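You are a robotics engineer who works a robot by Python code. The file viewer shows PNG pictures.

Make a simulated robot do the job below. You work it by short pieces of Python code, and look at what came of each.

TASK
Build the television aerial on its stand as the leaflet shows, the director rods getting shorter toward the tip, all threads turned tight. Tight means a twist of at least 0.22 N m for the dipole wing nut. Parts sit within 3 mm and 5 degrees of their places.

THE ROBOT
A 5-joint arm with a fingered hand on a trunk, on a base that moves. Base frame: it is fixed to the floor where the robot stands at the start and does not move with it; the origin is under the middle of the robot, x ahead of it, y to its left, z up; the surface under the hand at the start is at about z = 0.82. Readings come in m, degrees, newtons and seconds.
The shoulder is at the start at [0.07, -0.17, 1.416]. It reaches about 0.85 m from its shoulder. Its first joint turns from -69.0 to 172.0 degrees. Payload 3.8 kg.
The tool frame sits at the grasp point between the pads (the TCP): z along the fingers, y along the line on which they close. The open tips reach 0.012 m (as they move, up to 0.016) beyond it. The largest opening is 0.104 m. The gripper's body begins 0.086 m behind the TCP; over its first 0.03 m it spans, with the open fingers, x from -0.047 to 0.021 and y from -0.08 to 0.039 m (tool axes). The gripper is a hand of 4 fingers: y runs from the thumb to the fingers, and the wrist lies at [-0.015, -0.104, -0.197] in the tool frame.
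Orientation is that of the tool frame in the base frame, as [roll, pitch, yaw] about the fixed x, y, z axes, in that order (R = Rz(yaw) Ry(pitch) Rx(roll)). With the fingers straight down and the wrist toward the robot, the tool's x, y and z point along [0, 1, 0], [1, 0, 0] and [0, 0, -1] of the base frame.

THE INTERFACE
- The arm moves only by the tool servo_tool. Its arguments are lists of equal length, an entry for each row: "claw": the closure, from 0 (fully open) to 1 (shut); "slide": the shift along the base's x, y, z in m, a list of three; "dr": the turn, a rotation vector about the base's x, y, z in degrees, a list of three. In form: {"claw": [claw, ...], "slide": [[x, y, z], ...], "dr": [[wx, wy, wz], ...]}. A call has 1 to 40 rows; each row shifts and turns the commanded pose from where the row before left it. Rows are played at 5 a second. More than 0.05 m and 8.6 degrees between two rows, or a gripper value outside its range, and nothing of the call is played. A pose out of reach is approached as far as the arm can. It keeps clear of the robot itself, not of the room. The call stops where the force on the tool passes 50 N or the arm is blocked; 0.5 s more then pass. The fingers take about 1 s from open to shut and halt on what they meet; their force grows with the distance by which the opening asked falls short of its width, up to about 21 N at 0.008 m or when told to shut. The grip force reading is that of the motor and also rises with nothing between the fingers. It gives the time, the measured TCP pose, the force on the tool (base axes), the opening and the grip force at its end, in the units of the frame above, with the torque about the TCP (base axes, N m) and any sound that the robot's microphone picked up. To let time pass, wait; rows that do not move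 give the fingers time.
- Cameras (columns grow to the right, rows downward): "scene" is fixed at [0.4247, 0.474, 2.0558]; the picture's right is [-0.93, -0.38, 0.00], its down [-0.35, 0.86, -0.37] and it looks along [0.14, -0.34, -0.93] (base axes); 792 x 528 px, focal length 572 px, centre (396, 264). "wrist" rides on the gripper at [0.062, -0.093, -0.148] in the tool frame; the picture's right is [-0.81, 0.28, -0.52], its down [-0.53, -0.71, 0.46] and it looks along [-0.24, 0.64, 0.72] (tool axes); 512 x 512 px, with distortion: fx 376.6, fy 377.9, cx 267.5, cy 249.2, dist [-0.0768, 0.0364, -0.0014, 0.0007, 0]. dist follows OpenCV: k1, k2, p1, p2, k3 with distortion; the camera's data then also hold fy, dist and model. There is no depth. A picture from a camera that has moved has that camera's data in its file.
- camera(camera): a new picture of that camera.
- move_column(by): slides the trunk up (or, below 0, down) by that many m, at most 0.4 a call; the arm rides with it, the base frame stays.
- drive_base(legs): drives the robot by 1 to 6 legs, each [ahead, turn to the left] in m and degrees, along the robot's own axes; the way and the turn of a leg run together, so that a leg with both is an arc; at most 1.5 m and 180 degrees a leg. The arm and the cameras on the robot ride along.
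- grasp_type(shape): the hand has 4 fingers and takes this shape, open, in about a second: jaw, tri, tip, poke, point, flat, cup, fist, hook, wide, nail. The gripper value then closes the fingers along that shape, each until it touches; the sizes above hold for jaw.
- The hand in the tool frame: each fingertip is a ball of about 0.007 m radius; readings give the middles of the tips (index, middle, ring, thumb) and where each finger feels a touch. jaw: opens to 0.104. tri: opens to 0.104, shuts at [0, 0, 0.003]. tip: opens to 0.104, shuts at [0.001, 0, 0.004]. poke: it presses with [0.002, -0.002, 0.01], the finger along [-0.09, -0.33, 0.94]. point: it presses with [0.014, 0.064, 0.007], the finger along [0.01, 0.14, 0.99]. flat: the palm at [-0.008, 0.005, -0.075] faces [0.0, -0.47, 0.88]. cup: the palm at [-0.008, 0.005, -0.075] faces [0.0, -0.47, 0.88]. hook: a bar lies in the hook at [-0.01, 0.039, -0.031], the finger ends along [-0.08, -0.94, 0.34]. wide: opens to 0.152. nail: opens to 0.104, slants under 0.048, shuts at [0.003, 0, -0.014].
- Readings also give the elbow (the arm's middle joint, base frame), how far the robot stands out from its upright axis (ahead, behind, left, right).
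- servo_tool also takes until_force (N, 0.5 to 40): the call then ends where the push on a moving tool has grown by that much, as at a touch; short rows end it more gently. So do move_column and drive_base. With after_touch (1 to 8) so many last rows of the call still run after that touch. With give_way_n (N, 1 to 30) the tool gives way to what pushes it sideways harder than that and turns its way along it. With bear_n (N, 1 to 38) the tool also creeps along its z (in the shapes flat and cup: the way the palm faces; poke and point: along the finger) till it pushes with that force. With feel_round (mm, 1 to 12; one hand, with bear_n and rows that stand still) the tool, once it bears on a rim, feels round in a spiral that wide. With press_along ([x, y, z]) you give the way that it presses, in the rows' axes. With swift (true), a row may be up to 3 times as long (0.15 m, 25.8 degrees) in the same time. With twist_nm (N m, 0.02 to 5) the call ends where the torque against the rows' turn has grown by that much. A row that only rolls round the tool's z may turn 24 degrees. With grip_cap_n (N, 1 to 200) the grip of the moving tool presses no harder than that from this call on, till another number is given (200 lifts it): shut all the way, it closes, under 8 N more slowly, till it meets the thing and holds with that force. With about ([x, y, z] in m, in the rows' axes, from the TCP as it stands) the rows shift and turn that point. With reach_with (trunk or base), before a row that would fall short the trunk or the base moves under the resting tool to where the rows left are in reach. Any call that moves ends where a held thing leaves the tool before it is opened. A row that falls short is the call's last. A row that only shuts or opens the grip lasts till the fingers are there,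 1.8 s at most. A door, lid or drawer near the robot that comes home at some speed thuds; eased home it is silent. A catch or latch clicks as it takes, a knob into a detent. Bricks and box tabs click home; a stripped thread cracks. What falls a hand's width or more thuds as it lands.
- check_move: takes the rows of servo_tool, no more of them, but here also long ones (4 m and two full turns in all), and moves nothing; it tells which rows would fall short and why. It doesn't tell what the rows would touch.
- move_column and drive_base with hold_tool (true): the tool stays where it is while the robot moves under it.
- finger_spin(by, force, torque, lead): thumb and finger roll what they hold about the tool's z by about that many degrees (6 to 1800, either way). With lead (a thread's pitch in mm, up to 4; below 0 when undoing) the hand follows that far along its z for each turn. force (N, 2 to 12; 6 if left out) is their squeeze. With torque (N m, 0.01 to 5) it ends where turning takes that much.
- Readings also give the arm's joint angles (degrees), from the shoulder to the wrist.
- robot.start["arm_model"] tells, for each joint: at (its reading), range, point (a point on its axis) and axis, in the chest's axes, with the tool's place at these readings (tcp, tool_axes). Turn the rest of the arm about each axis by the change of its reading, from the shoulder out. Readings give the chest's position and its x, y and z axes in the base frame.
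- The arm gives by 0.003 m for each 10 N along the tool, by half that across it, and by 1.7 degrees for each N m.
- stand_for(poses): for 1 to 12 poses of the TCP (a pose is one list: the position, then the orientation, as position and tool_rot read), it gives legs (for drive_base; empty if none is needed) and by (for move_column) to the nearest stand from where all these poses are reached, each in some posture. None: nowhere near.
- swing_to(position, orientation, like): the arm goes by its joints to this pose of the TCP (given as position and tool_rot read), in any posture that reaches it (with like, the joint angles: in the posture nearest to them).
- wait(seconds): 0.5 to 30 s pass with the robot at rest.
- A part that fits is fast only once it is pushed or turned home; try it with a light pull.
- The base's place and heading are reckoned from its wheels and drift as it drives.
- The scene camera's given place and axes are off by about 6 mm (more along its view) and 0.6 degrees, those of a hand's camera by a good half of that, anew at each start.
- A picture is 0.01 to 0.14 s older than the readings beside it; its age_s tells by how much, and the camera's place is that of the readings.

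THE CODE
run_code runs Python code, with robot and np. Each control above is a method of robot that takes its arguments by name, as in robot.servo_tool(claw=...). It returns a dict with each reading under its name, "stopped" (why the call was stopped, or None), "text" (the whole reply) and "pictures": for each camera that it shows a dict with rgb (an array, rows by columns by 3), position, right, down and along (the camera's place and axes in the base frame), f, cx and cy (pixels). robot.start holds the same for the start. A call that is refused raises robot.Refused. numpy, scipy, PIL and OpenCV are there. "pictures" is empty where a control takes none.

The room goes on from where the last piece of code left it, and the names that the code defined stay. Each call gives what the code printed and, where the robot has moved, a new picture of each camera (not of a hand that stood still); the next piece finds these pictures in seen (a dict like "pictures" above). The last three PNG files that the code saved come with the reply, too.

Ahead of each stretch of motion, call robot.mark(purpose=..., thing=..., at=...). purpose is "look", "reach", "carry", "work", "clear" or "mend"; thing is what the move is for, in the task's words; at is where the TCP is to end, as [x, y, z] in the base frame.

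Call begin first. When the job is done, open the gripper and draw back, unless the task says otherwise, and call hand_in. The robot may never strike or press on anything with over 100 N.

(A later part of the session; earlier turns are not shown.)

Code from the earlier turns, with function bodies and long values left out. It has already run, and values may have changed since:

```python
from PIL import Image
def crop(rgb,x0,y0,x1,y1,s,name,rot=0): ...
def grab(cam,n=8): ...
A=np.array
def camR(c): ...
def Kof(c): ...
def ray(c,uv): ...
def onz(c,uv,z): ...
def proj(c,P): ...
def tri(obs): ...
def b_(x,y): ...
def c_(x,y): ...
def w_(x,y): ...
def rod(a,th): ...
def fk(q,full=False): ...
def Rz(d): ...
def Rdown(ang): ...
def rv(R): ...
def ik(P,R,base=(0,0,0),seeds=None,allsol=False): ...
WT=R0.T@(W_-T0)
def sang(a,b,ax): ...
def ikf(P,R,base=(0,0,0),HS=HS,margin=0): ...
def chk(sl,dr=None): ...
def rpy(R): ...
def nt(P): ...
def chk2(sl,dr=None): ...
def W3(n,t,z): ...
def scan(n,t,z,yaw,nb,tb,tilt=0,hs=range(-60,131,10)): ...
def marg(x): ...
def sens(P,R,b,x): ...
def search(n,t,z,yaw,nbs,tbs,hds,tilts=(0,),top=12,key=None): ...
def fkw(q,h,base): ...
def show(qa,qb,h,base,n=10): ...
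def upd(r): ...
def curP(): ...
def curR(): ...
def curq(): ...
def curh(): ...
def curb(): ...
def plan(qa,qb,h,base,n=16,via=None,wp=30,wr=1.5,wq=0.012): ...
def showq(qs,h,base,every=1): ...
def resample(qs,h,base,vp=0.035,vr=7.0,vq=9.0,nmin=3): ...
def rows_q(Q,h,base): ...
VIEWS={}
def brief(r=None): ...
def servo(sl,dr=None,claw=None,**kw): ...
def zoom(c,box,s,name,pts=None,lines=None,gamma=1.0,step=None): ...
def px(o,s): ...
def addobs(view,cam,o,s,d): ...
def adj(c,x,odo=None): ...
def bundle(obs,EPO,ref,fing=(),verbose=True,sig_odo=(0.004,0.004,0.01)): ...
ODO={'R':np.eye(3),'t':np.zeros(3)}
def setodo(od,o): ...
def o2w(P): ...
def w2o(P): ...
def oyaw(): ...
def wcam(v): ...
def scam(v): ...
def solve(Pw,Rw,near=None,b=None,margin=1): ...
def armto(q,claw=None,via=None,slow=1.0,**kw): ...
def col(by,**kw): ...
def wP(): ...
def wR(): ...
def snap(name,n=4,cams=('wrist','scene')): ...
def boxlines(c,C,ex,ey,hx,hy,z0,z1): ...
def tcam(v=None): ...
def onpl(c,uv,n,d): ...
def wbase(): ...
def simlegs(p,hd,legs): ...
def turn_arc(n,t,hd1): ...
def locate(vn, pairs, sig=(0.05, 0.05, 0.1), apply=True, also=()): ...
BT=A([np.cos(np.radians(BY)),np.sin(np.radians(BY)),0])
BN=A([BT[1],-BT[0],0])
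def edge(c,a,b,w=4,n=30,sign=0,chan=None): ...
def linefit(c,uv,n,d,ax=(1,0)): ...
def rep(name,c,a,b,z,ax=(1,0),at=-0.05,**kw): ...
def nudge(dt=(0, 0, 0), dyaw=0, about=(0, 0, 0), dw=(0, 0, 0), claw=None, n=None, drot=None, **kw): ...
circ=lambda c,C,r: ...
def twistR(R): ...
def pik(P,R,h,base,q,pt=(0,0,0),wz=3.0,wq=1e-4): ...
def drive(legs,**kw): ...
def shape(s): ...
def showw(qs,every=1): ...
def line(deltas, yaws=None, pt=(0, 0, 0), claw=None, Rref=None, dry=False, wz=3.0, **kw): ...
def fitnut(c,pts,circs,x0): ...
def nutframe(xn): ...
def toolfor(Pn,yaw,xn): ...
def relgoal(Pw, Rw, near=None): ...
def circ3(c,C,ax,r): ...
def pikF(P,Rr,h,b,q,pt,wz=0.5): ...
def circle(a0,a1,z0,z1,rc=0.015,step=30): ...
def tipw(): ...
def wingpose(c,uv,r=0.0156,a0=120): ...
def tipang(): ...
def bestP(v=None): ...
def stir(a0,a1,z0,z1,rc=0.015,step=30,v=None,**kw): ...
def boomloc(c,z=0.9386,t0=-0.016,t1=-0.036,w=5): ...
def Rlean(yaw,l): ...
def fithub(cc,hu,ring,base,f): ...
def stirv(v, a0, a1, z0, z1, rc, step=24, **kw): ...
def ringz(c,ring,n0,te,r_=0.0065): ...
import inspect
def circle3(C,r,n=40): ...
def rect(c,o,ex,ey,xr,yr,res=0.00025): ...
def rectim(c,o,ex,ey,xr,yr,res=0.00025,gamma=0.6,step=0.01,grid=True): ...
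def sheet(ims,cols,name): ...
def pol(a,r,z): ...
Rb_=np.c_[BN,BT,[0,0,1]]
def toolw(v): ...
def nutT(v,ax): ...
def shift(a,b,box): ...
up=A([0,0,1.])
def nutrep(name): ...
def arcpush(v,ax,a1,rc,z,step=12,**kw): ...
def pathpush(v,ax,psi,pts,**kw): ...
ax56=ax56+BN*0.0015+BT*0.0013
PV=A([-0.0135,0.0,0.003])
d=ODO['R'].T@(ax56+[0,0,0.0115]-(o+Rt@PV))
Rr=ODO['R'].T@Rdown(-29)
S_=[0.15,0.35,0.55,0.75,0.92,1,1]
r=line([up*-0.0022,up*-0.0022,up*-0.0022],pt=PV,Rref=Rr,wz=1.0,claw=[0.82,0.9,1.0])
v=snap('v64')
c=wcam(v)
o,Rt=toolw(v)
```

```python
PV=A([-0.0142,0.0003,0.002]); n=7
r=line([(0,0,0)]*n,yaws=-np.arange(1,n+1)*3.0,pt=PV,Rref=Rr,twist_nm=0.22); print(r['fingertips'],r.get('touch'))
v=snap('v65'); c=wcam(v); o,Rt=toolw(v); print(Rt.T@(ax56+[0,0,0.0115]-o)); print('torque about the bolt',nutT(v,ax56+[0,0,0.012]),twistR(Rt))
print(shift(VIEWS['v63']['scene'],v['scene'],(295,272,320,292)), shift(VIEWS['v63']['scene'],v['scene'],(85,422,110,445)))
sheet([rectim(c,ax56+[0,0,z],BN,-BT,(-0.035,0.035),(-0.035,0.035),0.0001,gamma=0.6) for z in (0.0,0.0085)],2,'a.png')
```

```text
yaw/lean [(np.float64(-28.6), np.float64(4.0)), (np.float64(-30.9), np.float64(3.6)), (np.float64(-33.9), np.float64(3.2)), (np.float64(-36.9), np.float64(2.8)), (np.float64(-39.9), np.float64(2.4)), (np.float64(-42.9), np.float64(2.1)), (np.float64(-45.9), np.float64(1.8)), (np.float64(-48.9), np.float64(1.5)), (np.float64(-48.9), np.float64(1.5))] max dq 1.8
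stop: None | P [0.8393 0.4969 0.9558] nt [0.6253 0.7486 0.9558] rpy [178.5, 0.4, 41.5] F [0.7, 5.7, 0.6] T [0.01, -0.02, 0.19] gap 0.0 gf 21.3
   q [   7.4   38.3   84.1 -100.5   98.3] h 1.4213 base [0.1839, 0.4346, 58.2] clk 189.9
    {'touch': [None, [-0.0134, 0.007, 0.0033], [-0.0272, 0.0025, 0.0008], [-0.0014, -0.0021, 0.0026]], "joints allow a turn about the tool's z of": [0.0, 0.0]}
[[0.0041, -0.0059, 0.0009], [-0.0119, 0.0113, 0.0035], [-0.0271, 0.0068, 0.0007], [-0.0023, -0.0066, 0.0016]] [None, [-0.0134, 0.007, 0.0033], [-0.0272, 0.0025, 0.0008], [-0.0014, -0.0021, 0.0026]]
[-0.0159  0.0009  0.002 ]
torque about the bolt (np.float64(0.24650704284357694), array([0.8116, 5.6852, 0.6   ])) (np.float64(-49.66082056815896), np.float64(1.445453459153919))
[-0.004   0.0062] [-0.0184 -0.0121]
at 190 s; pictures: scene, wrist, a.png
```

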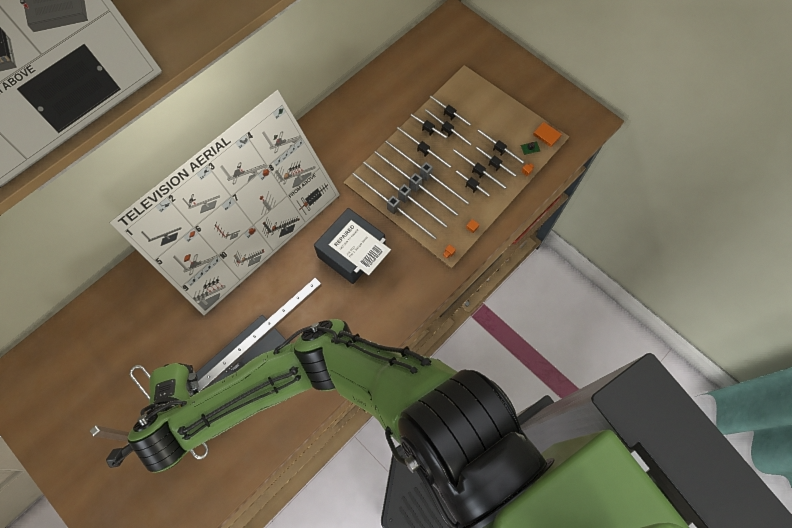

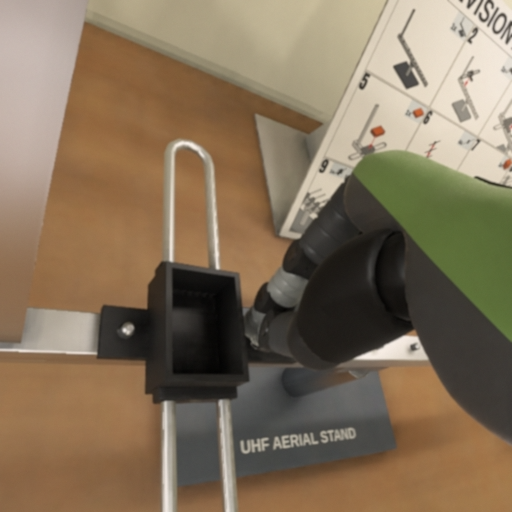

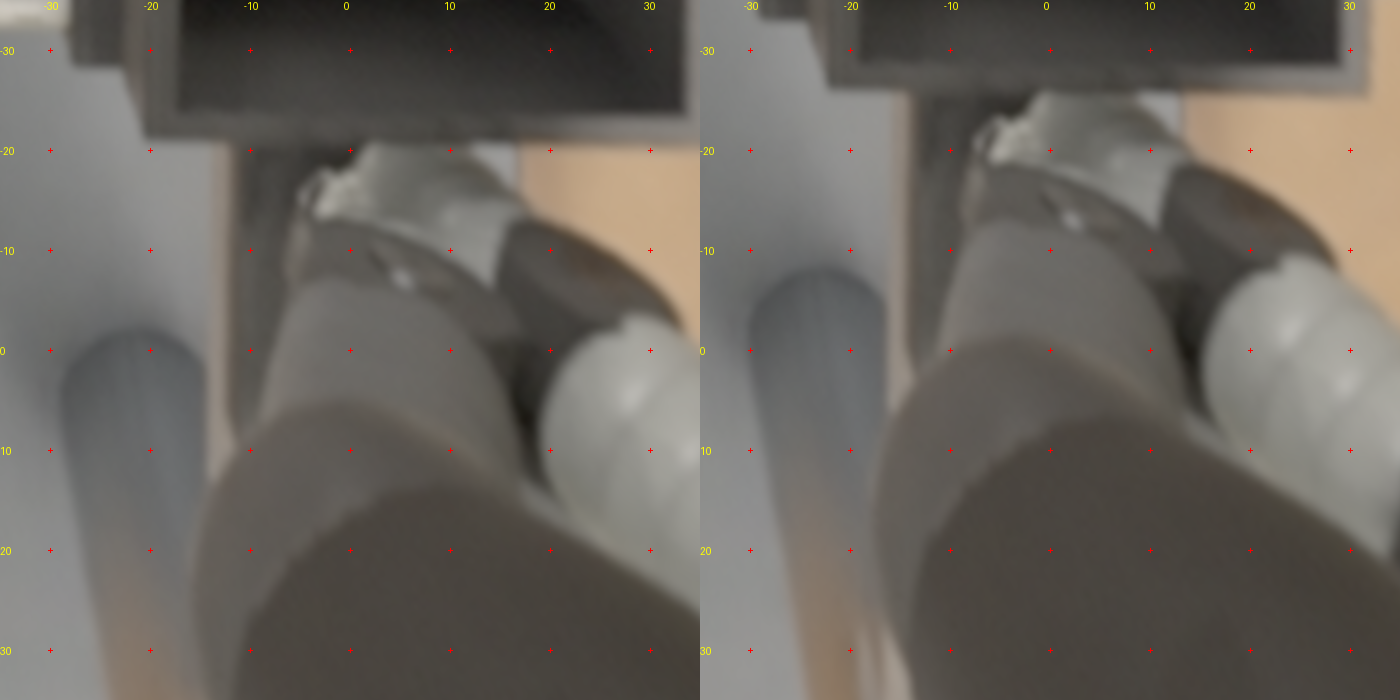

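```python
o,Rt=toolw(VIEWS['v65']); lever=Rt@A([-0.0145,0.0003,0.002])
Ts=[]
for i in range(4):
    r=robot.camera(camera='wrist')
    if 'ft_torque' in r: Ts.append((r['ft_torque'],r['contact_force']))
print(Ts, [k for k in r.keys()])
c=wcam(VIEWS['v65']); post=ax56+BT*0.123
print('cam rel post (BN,BT,z)',(c['position']-post)@Rb_, c['position'][2])
for dy in (5,10,15):
    p=ax56+Rz(-dy)@(c['position']-ax56); print(dy,((p-post)@Rb_)[:2])
zoom(VIEWS['v65']['scene'],(80,400,180,490),9,'a.png')
```

```text
[] ['stopped', 'text', 'taken', 'pictures']
cam rel post (BN,BT,z) [-0.0512 -0.0068  0.159 ] 1.1016084650494806
5 [-0.0409 -0.0027]
10 [-0.0303  0.0004]
15 [-0.0194  0.0026]
at 190 s; pictures: a.png
```

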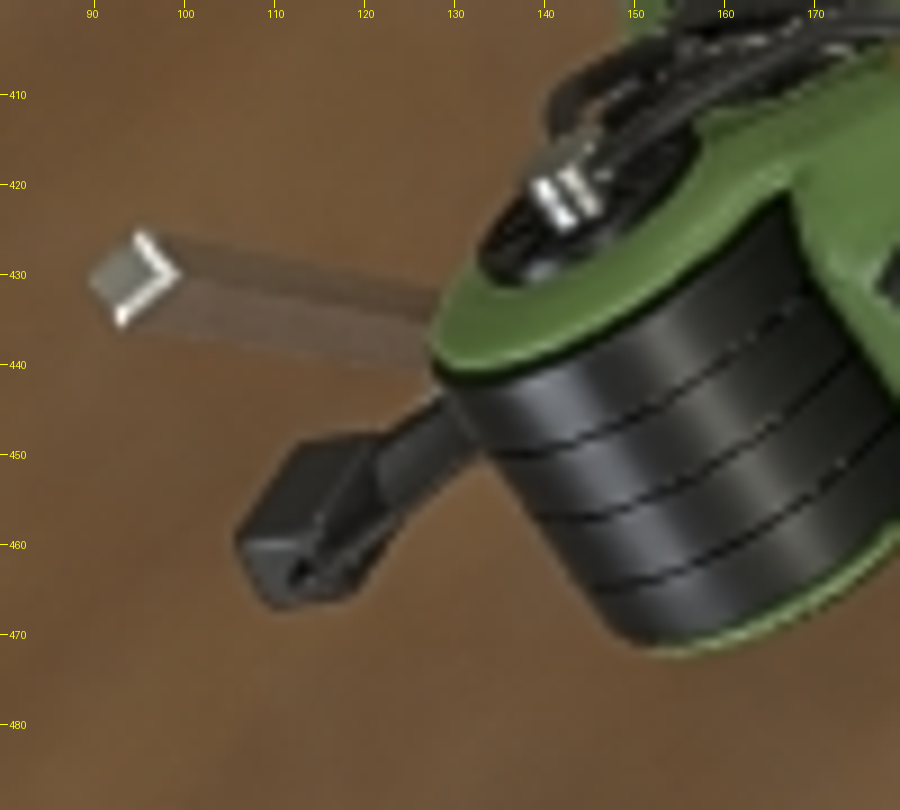

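```python
Rn=ODO['R'].T@Rdown(-49.8); PV=A([-0.0148,0.0006,0.002])
r=line([(0,0,0)]*3,yaws=[-3,-6,-9],pt=PV,Rref=Rn,twist_nm=0.14); print(r['fingertips'],r.get('touch'))
v=snap('v66'); c=wcam(v); o,Rt=toolw(v); print('torque about the bolt',nutT(v,o+Rt@PV),twistR(Rt))
r=robot.wait(seconds=0.5); brief(r); F=A(r['mean force']); print((A(r['ft_torque'])-np.cross(curR()@PV,F))[2], r['fingertips'],r.get('touch'))
print(shift(VIEWS['v63']['scene'],v['scene'],(295,272,320,292)), shift(VIEWS['v63']['scene'],v['scene'],(85,422,105,440)))
```

```text
yaw/lean [(np.float64(-48.5), np.float64(1.5)), (np.float64(-51.7), np.float64(1.3)), (np.float64(-54.7), np.float64(1.1)), (np.float64(-57.7), np.float64(1.0)), (np.float64(-57.7), np.float64(1.0))] max dq 2.0
stop: None | P [0.8402 0.4955 0.9546] nt [0.6266 0.7475 0.9546] rpy [179.1, 0.0, 32.5] F [2.8, 5.7, 0.8] T [-0.02, 0.02, 0.23] gap 0.0 gf 21.3
   q [  10.8   37.4   80.  -104.1  104. ] h 1.4213 base [0.1838, 0.4346, 58.2] clk 190.8
    {'touch': [None, [-0.0135, 0.0066, 0.0047], [-0.0276, 0.0033, 0.0013], [-0.001, -0.0027, 0.002]], "joints allow a turn about the tool's z of": [20.0, 0.0]}
[[0.0041, -0.0059, 0.0009], [-0.0105, 0.0109, 0.0034], [-0.0283, 0.0079, 0.0017], [-0.0025, -0.0059, 0.0029]] [None, [-0.0135, 0.0066, 0.0047], [-0.0276, 0.0033, 0.0013], [-0.001, -0.0027, 0.002]]
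torque about the bolt (np.float64(0.27546677491571214), array([2.9112, 5.644 , 0.8   ])) (np.float64(-58.620821389718245), np.float64(0.8647854781487897))
stop: None | P [0.8402 0.4955 0.9546] nt [0.6266 0.7475 0.9546] rpy [179.0, 0.0, 32.5] F [2.6, 4.7, 0.0] T [-0.07, 0.04, 0.2] gap 0.0 gf 20.8
   q [  10.8   37.4   80.  -104.1  104. ] h 1.4213 base [0.1838, 0.4346, 58.2] clk 191.3
    {'mean force': [2.6, 5.19, -0.27], 'touch': [None, [-0.0134, 0.0061, 0.0044], [-0.0274, 0.0033, 0.0003], [0.0008, -0.0028, 0.002]]}
0.2409450334557724 [[0.0041, -0.0059, 0.0009], [-0.0105, 0.0109, 0.0034], [-0.0283, 0.0079, 0.0017], [-0.0025, -0.0059, 0.0029]] [None, [-0.0134, 0.0061, 0.0044], [-0.0274, 0.0033, 0.0003], [0.0008, -0.0028, 0.002]]
[-0.005  0.005] [-0.0741 -0.0046]
at 191 s; pictures: scene, wrist
```

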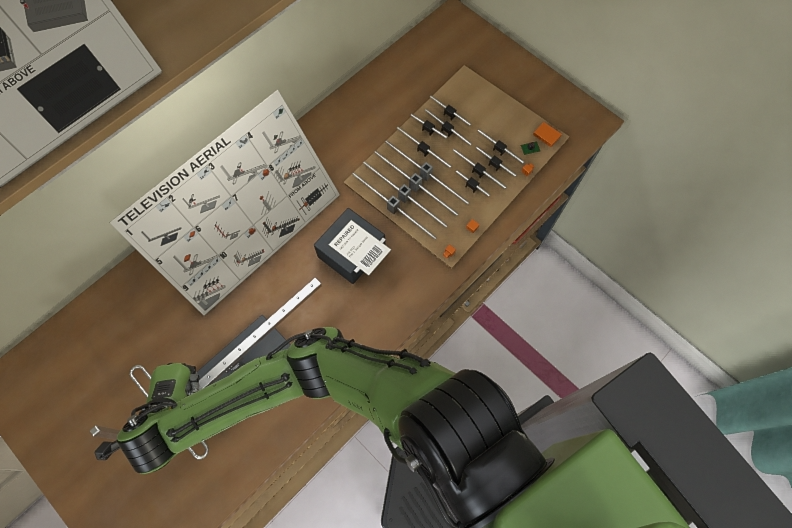

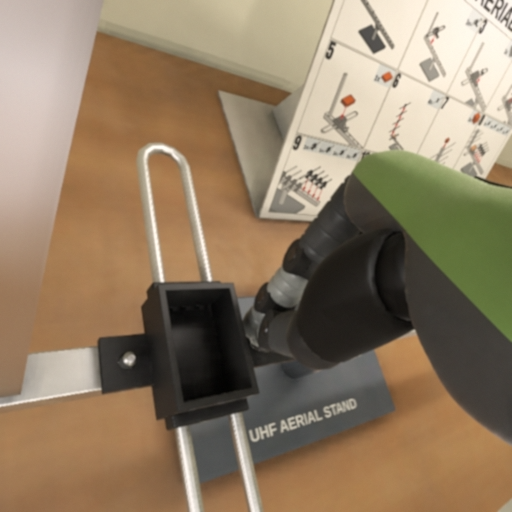

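```python
b=curb(); h=curh(); q=curq(); p,R,_=fkw(q,h,b); P0=p+R@PV; CAMT=A([0.062,-0.0926,-0.1477])
postr=P0+ODO['R'].T@(BT*0.123); postr[2]=1.107
for tl in (0,8,12,16,20):
    z=q.copy()
    for yw in (-62,-68,-74,-80):
        Rg=ODO['R'].T@rod(BN,np.radians(tl))@Rdown(yw); z=pik(P0,Rg,h,b,z,PV); z=pik(P0,Rg,h,b,z,PV); pp,RR,pts=fkw(z,h,b)
        cam=pp+RR@CAMT; wr=pp+RR@WT
        print(tl,yw,z.round(0),'yaw/lean',np.round(twistR(ODO['R']@RR),1),'cam-post',((ODO['R']@(cam-postr))@Rb_).round(3),'wrist-post',((ODO['R']@(wr-postr))@Rb_).round(3))
```

```text
0 -62 [  12.   37.   78. -105.  106.] yaw/lean [-62.    0.8] cam-post [-0.025 -0.003 -0.004] wrist-post [-0.083 -0.055  0.046]
0 -68 [  15.   37.   75. -108.  110.] yaw/lean [-68.    0.8] cam-post [-0.012 -0.001 -0.004] wrist-post [-0.076 -0.046  0.046]
0 -74 [  17.   36.   71. -109.  114.] yaw/lean [-74.    0.9] cam-post [ 0.    -0.    -0.004] wrist-post [-0.068 -0.039  0.045]
0 -80 [  20.   36.   67. -111.  117.] yaw/lean [-80.    1.2] cam-post [ 0.013 -0.    -0.005] wrist-post [-0.059 -0.031  0.045]
8 -62 [   8.   38.   84. -103.  112.] yaw/lean [-61.7   6.3] cam-post [-0.037 -0.016  0.003] wrist-post [-0.098 -0.071  0.044]
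8 -68 [  10.   37.   81. -105.  115.] yaw/lean [-67.7   5.9] cam-post [-0.024 -0.012  0.003] wrist-post [-0.091 -0.061  0.044]
8 -74 [  13.   37.   77. -108.  118.] yaw/lean [-73.7   5.6] cam-post [-0.012 -0.01   0.003] wrist-post [-0.083 -0.052  0.045]
8 -80 [  16.   36.   73. -110.  122.] yaw/lean [-79.6   5.2] cam-post [ 0.001 -0.009  0.002] wrist-post [-0.074 -0.042  0.045]
12 -62 [   5.   39.   87. -101.  115.] yaw/lean [-61.3   9.9] cam-post [-0.044 -0.024  0.007] wrist-post [-0.106 -0.082  0.042]
12 -68 [   8.   38.   84. -104.  118.] yaw/lean [-67.3   9.4] cam-post [-0.031 -0.02   0.007] wrist-post [-0.099 -0.071  0.043]
12 -74 [  10.   37.   80. -106.  121.] yaw/lean [-73.3   8.8] cam-post [-0.019 -0.016  0.007] wrist-post [-0.091 -0.06   0.044]
12 -80 [  13.   36.   77. -109.  124.] yaw/lean [-79.2   8.3] cam-post [-0.006 -0.014  0.006] wrist-post [-0.083 -0.05   0.044]
16 -62 [  2.  39.  90. -98. 119.] yaw/lean [-60.8  13.9] cam-post [-0.051 -0.034  0.01 ] wrist-post [-0.114 -0.094  0.04 ]
16 -68 [   5.   39.   87. -102.  122.] yaw/lean [-66.8  13.2] cam-post [-0.039 -0.028  0.011] wrist-post [-0.108 -0.082  0.041]
16 -74 [   8.   38.   84. -105.  124.] yaw/lean [-72.7  12.4] cam-post [-0.027 -0.024  0.011] wrist-post [-0.1   -0.07   0.043]
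16 -80 [  11.   37.   80. -107.  127.] yaw/lean [-78.7  11.7] cam-post [-0.015 -0.021  0.01 ] wrist-post [-0.092 -0.059  0.043]
20 -62 [ -2.  41.  93. -95. 123.] yaw/lean [-60.2  18.3] cam-post [-0.058 -0.046  0.014] wrist-post [-0.122 -0.109  0.037]
20 -68 [  1.  39.  91. -99. 126.] yaw/lean [-66.1  17.4] cam-post [-0.047 -0.039  0.014] wrist-post [-0.116 -0.096  0.039]
20 -74 [   4.   38.   87. -102.  128.] yaw/lean [-72.   16.5] cam-post [-0.035 -0.034  0.015] wrist-post [-0.109 -0.083  0.041]
20 -80 [   8.   37.   84. -105.  130.] yaw/lean [-77.9  15.5] cam-post [-0.024 -0.03   0.014] wrist-post [-0.102 -0.07   0.042]
at 191 s; pictures: none, as the robot has not moved
```

```python
Q=[q]; 
for yw,tl in ((-60.5,6),(-62.5,11),(-65,15),(-68.5,18),(-72.5,20),(-76.5,21),(-80.5,21.5)):
    Rg=ODO['R'].T@rod(BN,np.radians(tl))@Rdown(yw); z=pik(P0,Rg,h,b,Q[-1],PV); Q.append(z); pp,RR,_=fkw(z,h,b); print(np.round(twistR(ODO['R']@RR),1),((ODO['R']@(pp+RR@CAMT-postr))@Rb_).round(3))
sl,dr=rows_q(A(Q),h,b); ck=robot.check_move(claw=[1]*len(sl),slide=sl,dr=dr); print(ck['text'][:100]); assert 'would fall short' not in ck
r=servo(sl,dr,None,twist_nm=0.22); print(r['fingertips'],r.get('touch'))
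v=snap('v67'); c=wcam(v); o,Rt=toolw(v); print('torque about the bolt',nutT(v,o+Rt@PV),twistR(Rt))
print(shift(VIEWS['v63']['scene'],v['scene'],(295,272,320,292)))
```

```text
[-60.3   4.7] [-0.037 -0.013  0.001]
[-62.    8.9] [-0.041 -0.021  0.006]
[-64.   12.5] [-0.043 -0.028  0.01 ]
[-67.   15.1] [-0.042 -0.033  0.013]
[-70.5  16.7] [-0.038 -0.035  0.015]
[-74.3  17.1] [-0.033 -0.035  0.015]
[-78.1  17. ] [-0.026 -0.033  0.016]
every row is in reach
fingertips at the last pose, as now bent (base frame): [[0.845, 0.495, 0.96], 
stop: None | P [0.8425 0.4904 0.9592] nt [0.6305 0.7435 0.9592] rpy [-178.5, -16.7, 13.0] F [-0.6, 6.4, -2.4] T [-0.09, 0.07, 0.23] gap 0.0 gf 21.0
   q [   6.7   37.6   84.9 -104.5  131.7] h 1.4214 base [0.1838, 0.4346, 58.2] clk 193.0
    {'touch': [None, [-0.0141, 0.0065, 0.0034], [-0.0286, 0.0036, 0.0008], [-0.0005, -0.0037, 0.0023]], "joints allow a turn about the tool's z of": [0.0, 0.0]}
[[0.006, -0.0071, 0.0005], [-0.012, 0.011, 0.0036], [-0.0283, 0.0079, 0.0017], [-0.0019, -0.0069, 0.0027]] [None, [-0.0141, 0.0065, 0.0034], [-0.0286, 0.0036, 0.0008], [-0.0005, -0.0037, 0.0023]]
torque about the bolt (np.float64(0.316161303782391), array([-0.4744,  6.4105, -2.4   ])) (np.float64(-77.8849871103388), np.float64(16.760393481996704))
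[0.0011 0.0027]
at 193 s; pictures: scene, wrist
```

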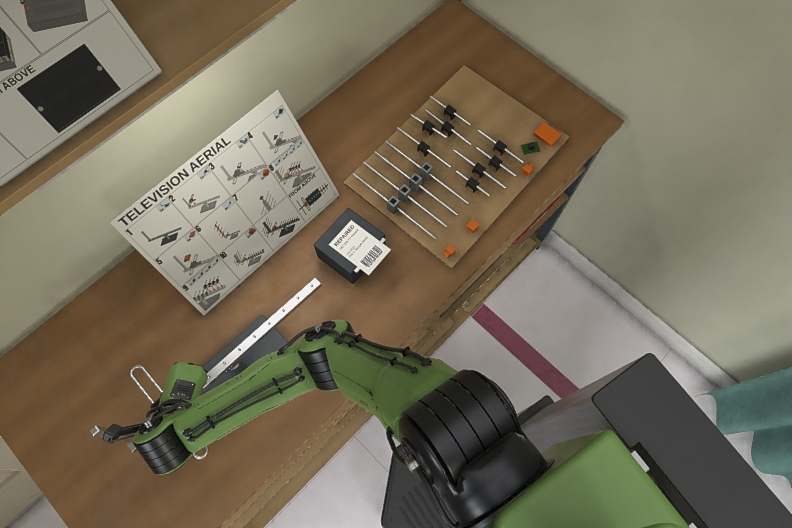

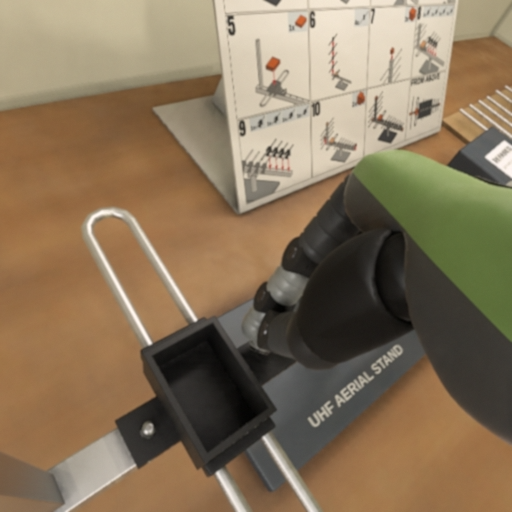

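```python
robot.mark(purpose='clear',thing='dipole wing nut',at=[float(z) for z in wP()+[0,0,0.062]])
r=servo([[0,0,0]],None,0.86); print(r['fingertips'],r.get('touch'))
r=col(0.062)
v=snap('v68'); c=wcam(v)
print(shift(VIEWS['v63']['scene'],v['scene'],(295,272,320,292)))
sheet([rectim(c,ax56+[0,0,z],BN,-BT,(-0.035,0.035),(-0.095,0.035),0.000125,gamma=0.6) for z in (0.0,0.0205)],2,'a.png')
```

```text
stop: None | P [0.8414 0.489  0.9587] nt [0.6299 0.7418 0.9587] rpy [-178.6, -16.6, 12.9] F [-0.1, 0.5, -0.8] T [-0.02, 0.02, -0.01] gap 0.0172 gf 0.0
   q [   6.7   37.6   84.8 -104.6  131.8] h 1.4208 base [0.1838, 0.4345, 58.2] clk 194.9
    {'mean force': [1.32, 3.13, -0.18], "joints allow a turn about the tool's z of": [0.0, 0.0]}
[[0.0064, 0.0168, 0.0038], [-0.0109, 0.0148, 0.004], [-0.0278, 0.0154, 0.0], [0.0, -0.0163, 0.003]] None
stop: None | P [0.8421 0.4888 1.0191] nt [0.6306 0.7419 1.0191] rpy [-178.4, -16.6, 12.8] F [-1.0, 0.5, -0.6] T [-0.02, -0.02, 0.0] gap 0.0166 gf 0.1
   q [   6.7   37.6   84.8 -104.6  131.7] h 1.4818 base [0.1838, 0.4346, 58.2] clk 196.2
[ 0.022  -0.0124]
at 196 s; pictures: scene, wrist, a.png
```

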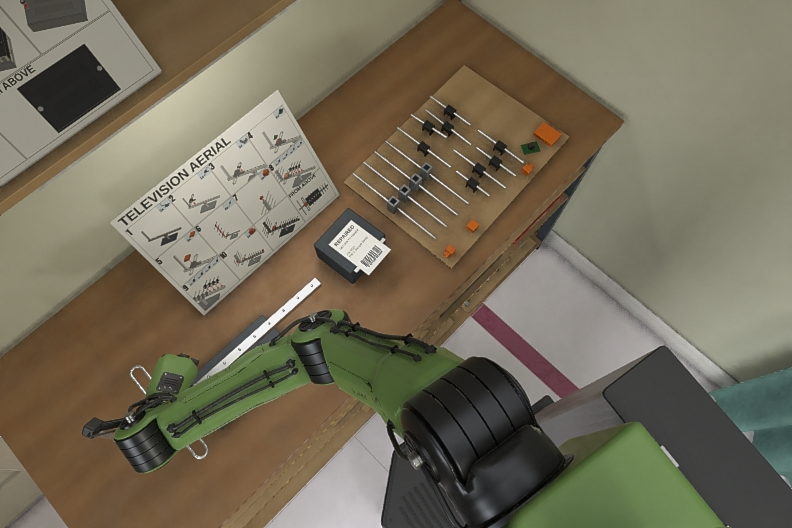

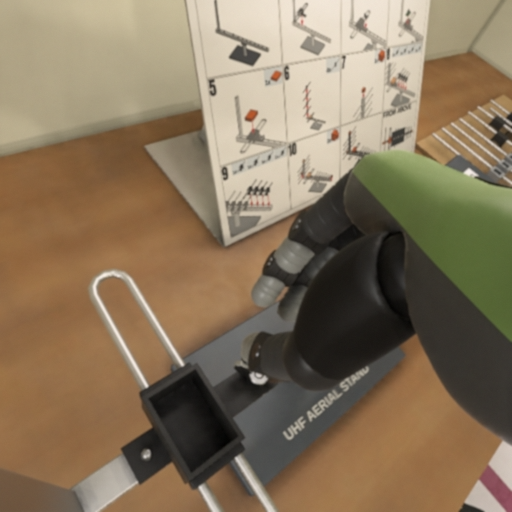

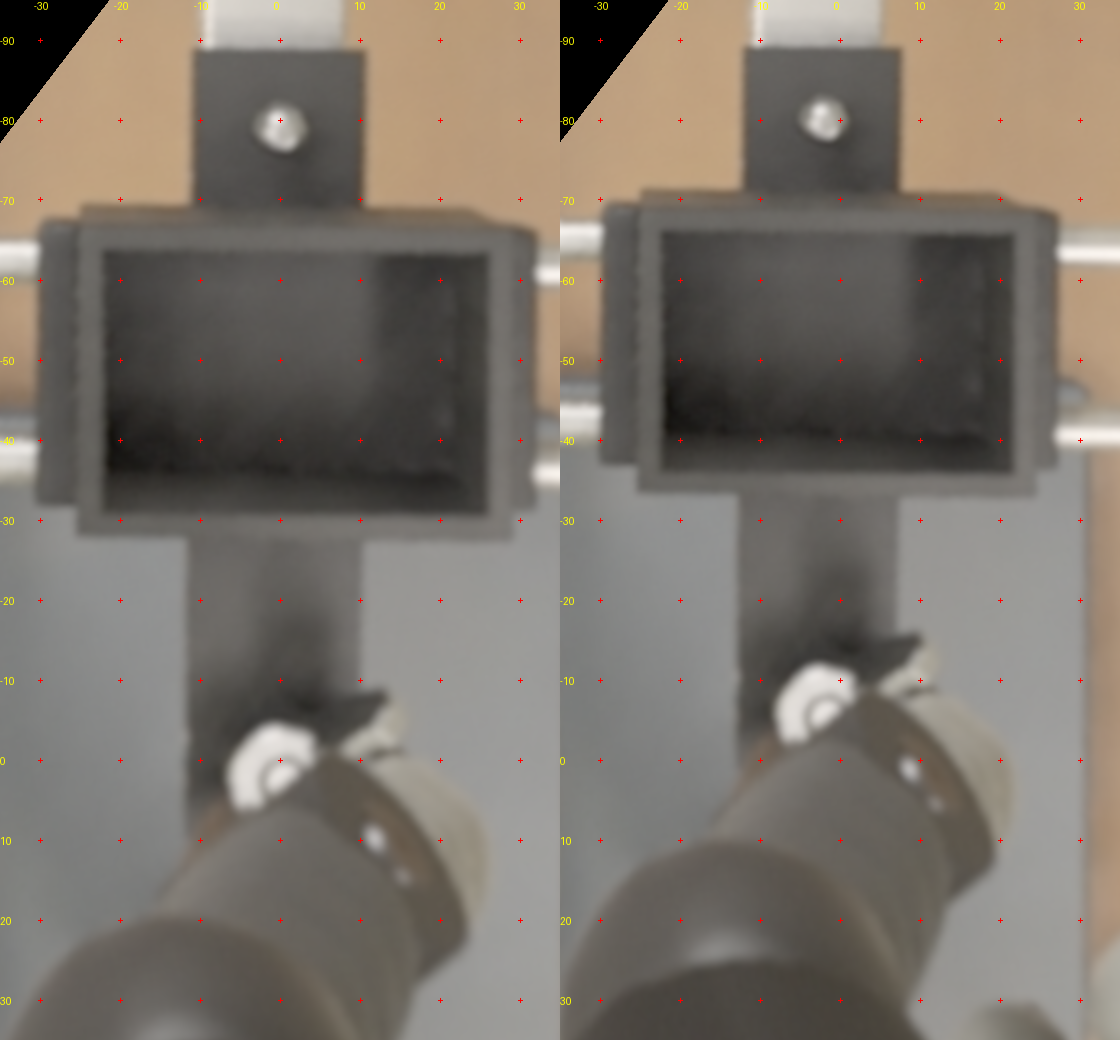

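```python
zoom(VIEWS['v67']['wrist'],(215,0,470,215),5,'a.png',gamma=1.3,step=1000)
s=VIEWS['v68']['scene']; s2=dict(s); s2['avg']=np.mean([VIEWS[k]['scene']['avg'] for k in ('v47','v53','v55','v63','v64','v65','v66','v67','v68')],0)
zoom(s2,(100,85,350,325),5.5,'b.png',gamma=1.0,step=1000)
```

```text
at 196 s; pictures: a.png, b.png
```

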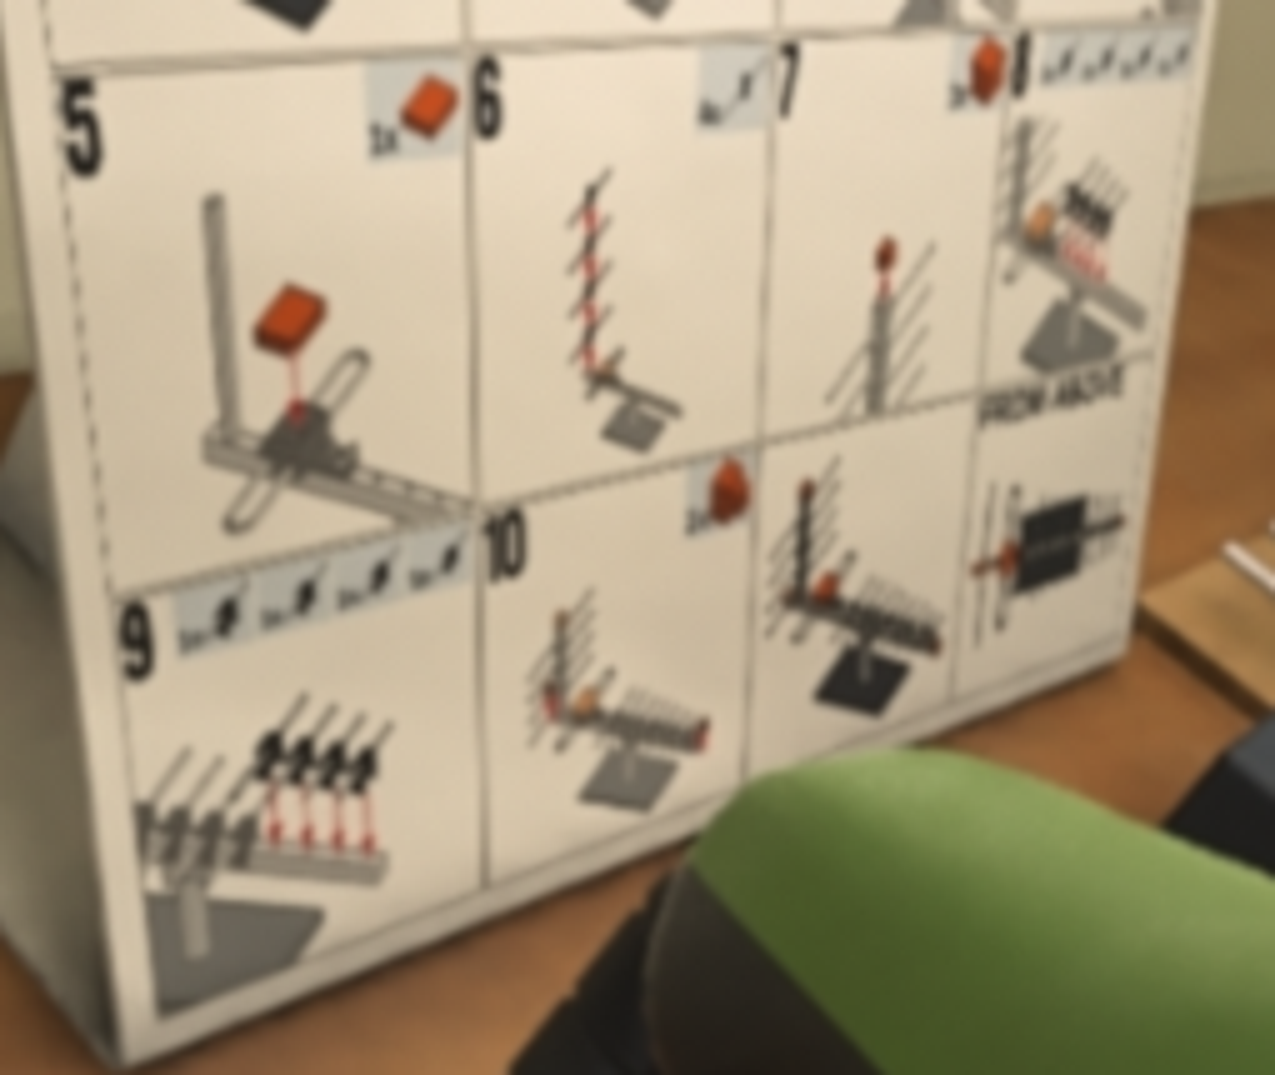

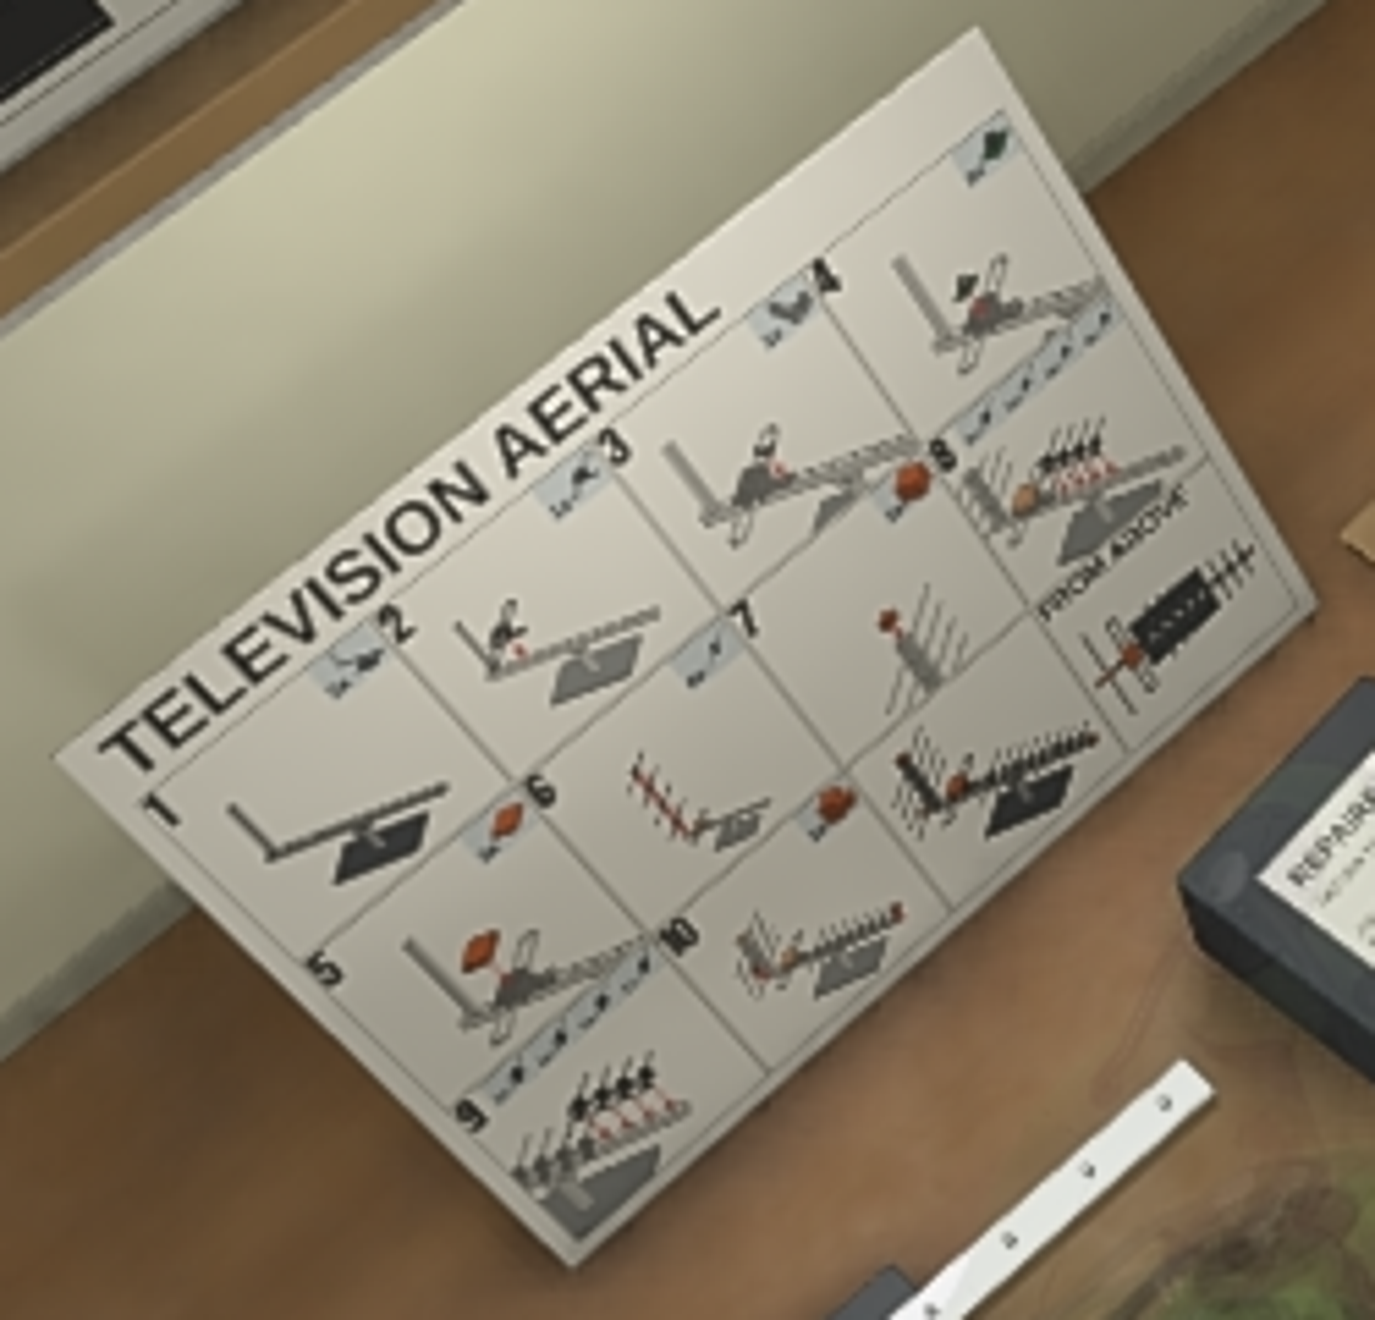

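```python
ims=[Image.fromarray(np.clip(VIEWS[k]['wrist']['avg'],0,255).astype(np.uint8)).resize((640,640),Image.BICUBIC) for k in ('v0','v1','v3','v6','v13','v14')]
sheet(ims,3,'a.png')
```

```text
at 196 s; pictures: a.png
```

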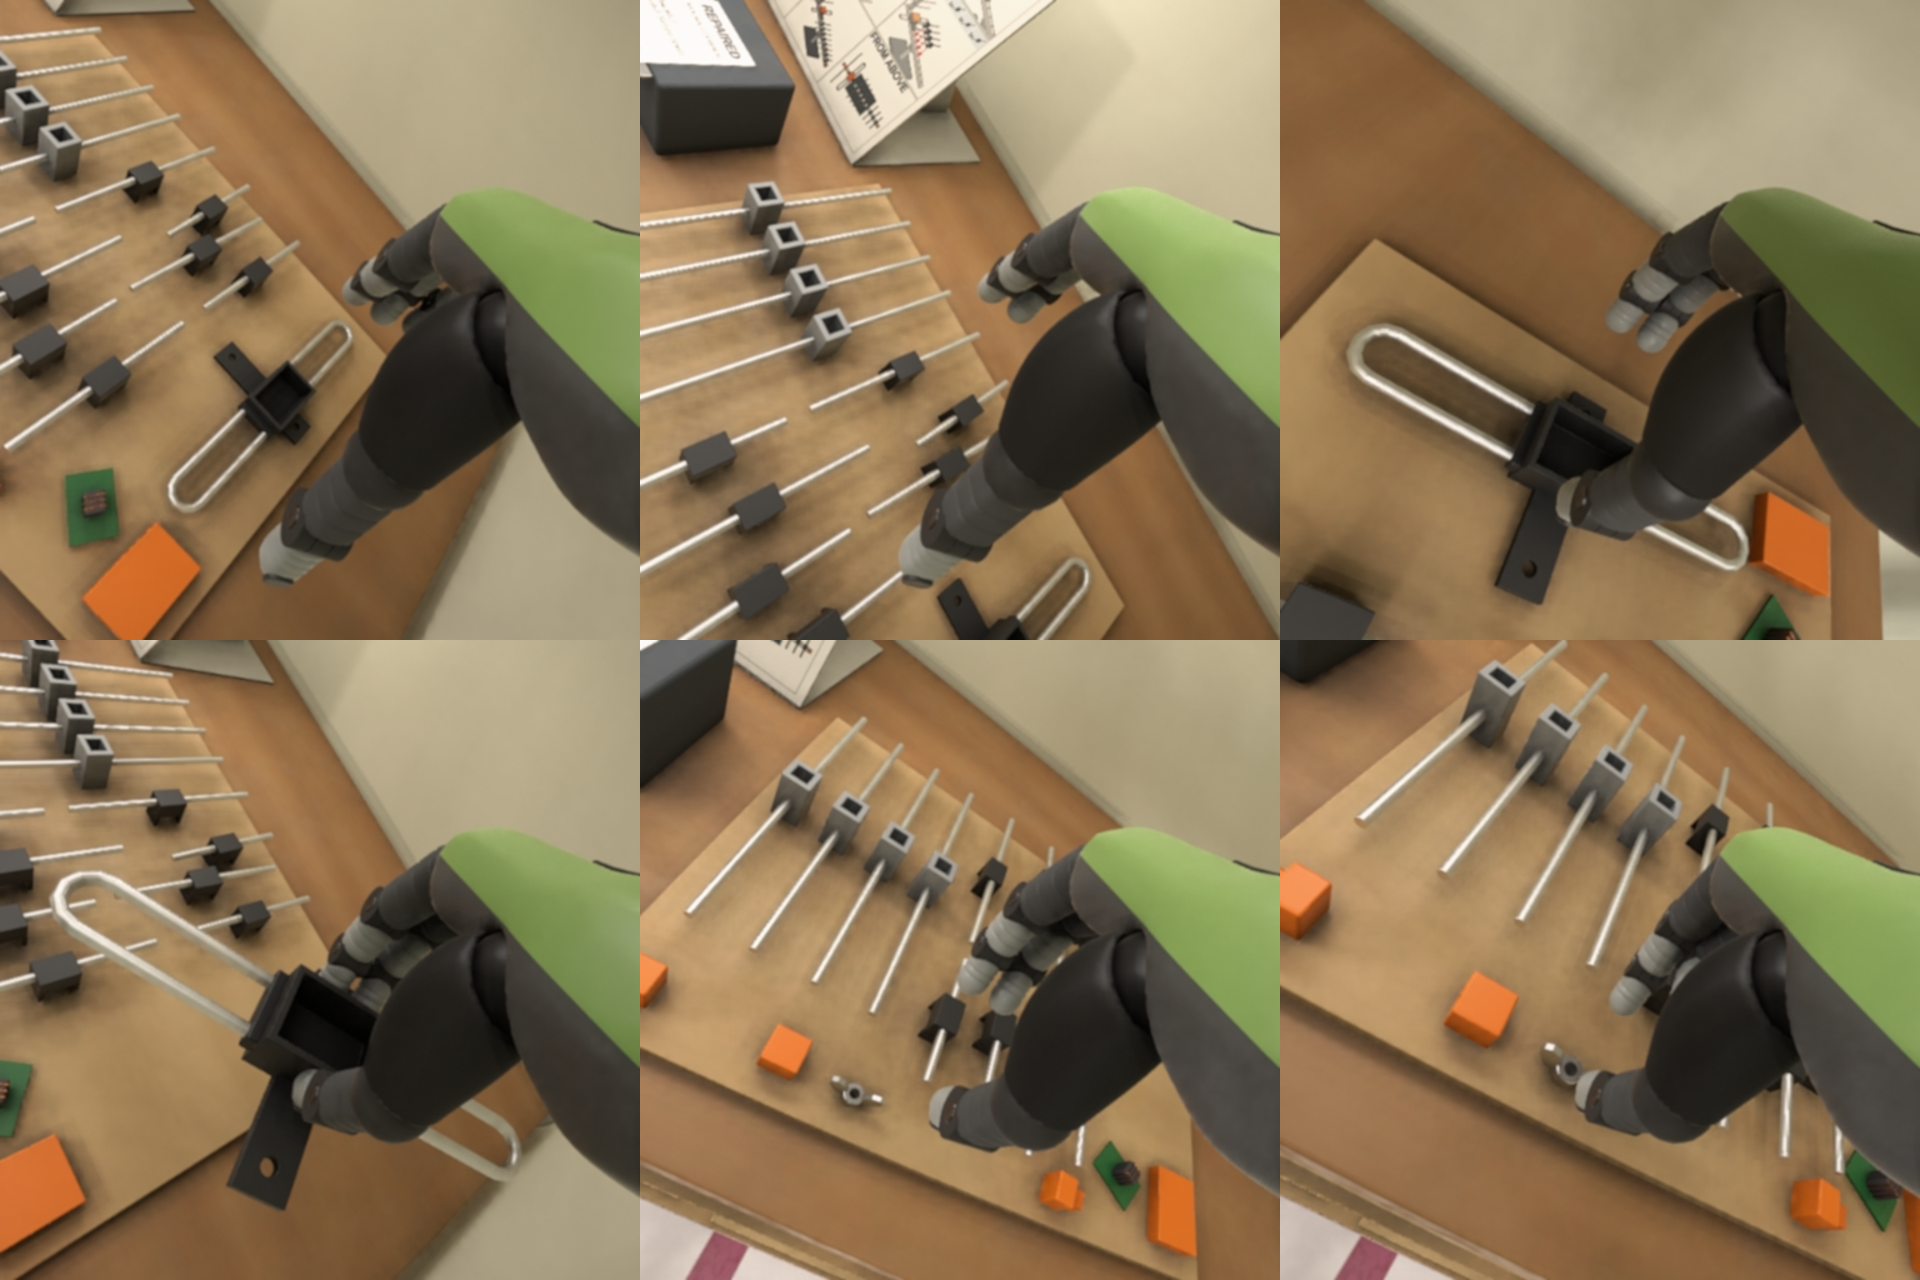

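```python
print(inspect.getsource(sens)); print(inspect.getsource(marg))
HSW=np.arange(0.9,1.75,0.005)
xs=np.arange(-0.1,0.76,0.07); ys=np.arange(-0.75,0.2,0.1)
for yw in (-110,-90,-70,-45,-20,0,20,45,70,90):
    print('yaw',yw,'   x=',' '.join('%9.2f'%x for x in xs))
    for y in ys:
        row=[]
        for x in xs:
            o=ikf(A([x,y,0.9]),Rdown(yw),(0,0,0),HS=HSW,margin=3)
            row.append('%9s'%('/'.join('%d'%round((z[5]-0.9)*100) for z in sorted(o,key=lambda z:z[5])[:3]) or '.'))
        if any(r.strip()!='.' for r in row): print('   y=%.2f   '%y,' '.join(row))
```

```text
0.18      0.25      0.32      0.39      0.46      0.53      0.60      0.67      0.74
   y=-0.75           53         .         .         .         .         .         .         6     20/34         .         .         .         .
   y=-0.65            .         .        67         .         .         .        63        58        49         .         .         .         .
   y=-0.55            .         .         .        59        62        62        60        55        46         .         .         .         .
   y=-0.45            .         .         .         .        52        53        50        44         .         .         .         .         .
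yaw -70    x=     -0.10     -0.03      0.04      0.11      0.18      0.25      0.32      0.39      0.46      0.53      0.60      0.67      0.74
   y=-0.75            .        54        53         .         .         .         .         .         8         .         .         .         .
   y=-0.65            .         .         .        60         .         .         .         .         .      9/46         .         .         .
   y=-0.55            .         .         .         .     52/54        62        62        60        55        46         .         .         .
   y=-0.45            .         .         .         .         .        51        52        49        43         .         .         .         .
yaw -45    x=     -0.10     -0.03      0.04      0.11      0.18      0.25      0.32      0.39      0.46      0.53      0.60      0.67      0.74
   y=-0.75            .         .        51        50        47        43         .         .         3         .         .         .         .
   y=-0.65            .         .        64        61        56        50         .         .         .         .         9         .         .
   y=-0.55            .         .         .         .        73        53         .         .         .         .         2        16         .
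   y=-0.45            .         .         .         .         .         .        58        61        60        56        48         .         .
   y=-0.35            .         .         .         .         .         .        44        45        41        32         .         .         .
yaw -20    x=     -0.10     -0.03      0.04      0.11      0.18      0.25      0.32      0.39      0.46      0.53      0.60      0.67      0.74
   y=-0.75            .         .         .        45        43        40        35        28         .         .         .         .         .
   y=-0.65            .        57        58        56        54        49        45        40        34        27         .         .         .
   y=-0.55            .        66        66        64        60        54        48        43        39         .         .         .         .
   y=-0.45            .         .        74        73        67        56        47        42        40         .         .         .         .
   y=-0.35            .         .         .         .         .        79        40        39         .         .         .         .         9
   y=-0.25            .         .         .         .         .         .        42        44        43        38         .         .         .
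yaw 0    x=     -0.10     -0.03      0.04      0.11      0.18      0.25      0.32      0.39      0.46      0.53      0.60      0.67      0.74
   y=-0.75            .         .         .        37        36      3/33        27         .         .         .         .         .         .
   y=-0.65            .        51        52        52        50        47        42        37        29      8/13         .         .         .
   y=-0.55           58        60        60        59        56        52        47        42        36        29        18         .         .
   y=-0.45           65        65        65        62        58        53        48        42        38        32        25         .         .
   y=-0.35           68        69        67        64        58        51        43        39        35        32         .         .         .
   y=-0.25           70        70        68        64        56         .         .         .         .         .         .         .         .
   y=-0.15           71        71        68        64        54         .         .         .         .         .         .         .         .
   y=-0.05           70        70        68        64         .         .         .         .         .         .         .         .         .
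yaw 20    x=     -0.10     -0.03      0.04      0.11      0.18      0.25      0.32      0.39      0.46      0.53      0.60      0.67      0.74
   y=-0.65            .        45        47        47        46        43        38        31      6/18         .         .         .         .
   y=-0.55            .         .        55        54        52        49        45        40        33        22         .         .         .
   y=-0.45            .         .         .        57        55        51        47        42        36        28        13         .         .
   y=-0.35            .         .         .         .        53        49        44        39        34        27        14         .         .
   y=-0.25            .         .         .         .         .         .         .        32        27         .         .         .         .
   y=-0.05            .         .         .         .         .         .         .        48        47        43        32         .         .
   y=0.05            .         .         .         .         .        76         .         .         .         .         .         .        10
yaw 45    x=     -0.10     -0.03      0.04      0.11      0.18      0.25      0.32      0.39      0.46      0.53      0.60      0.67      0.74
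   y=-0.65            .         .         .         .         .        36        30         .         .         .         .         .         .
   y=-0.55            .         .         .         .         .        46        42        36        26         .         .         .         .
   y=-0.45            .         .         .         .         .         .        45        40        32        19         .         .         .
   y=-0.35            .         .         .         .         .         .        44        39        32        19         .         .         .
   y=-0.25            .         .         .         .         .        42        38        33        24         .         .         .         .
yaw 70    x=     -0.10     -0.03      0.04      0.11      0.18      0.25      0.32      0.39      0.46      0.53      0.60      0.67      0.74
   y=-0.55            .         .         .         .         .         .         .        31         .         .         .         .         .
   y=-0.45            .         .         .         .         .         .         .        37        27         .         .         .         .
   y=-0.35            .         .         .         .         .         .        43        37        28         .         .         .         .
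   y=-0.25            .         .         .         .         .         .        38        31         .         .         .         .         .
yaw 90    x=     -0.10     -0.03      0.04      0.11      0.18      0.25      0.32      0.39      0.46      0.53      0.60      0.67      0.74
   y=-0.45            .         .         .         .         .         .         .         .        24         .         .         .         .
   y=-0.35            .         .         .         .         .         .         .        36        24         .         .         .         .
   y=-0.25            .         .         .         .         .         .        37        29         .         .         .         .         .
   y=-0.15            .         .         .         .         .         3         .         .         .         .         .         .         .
at 196 s; pictures: none, as the robot has not moved
```

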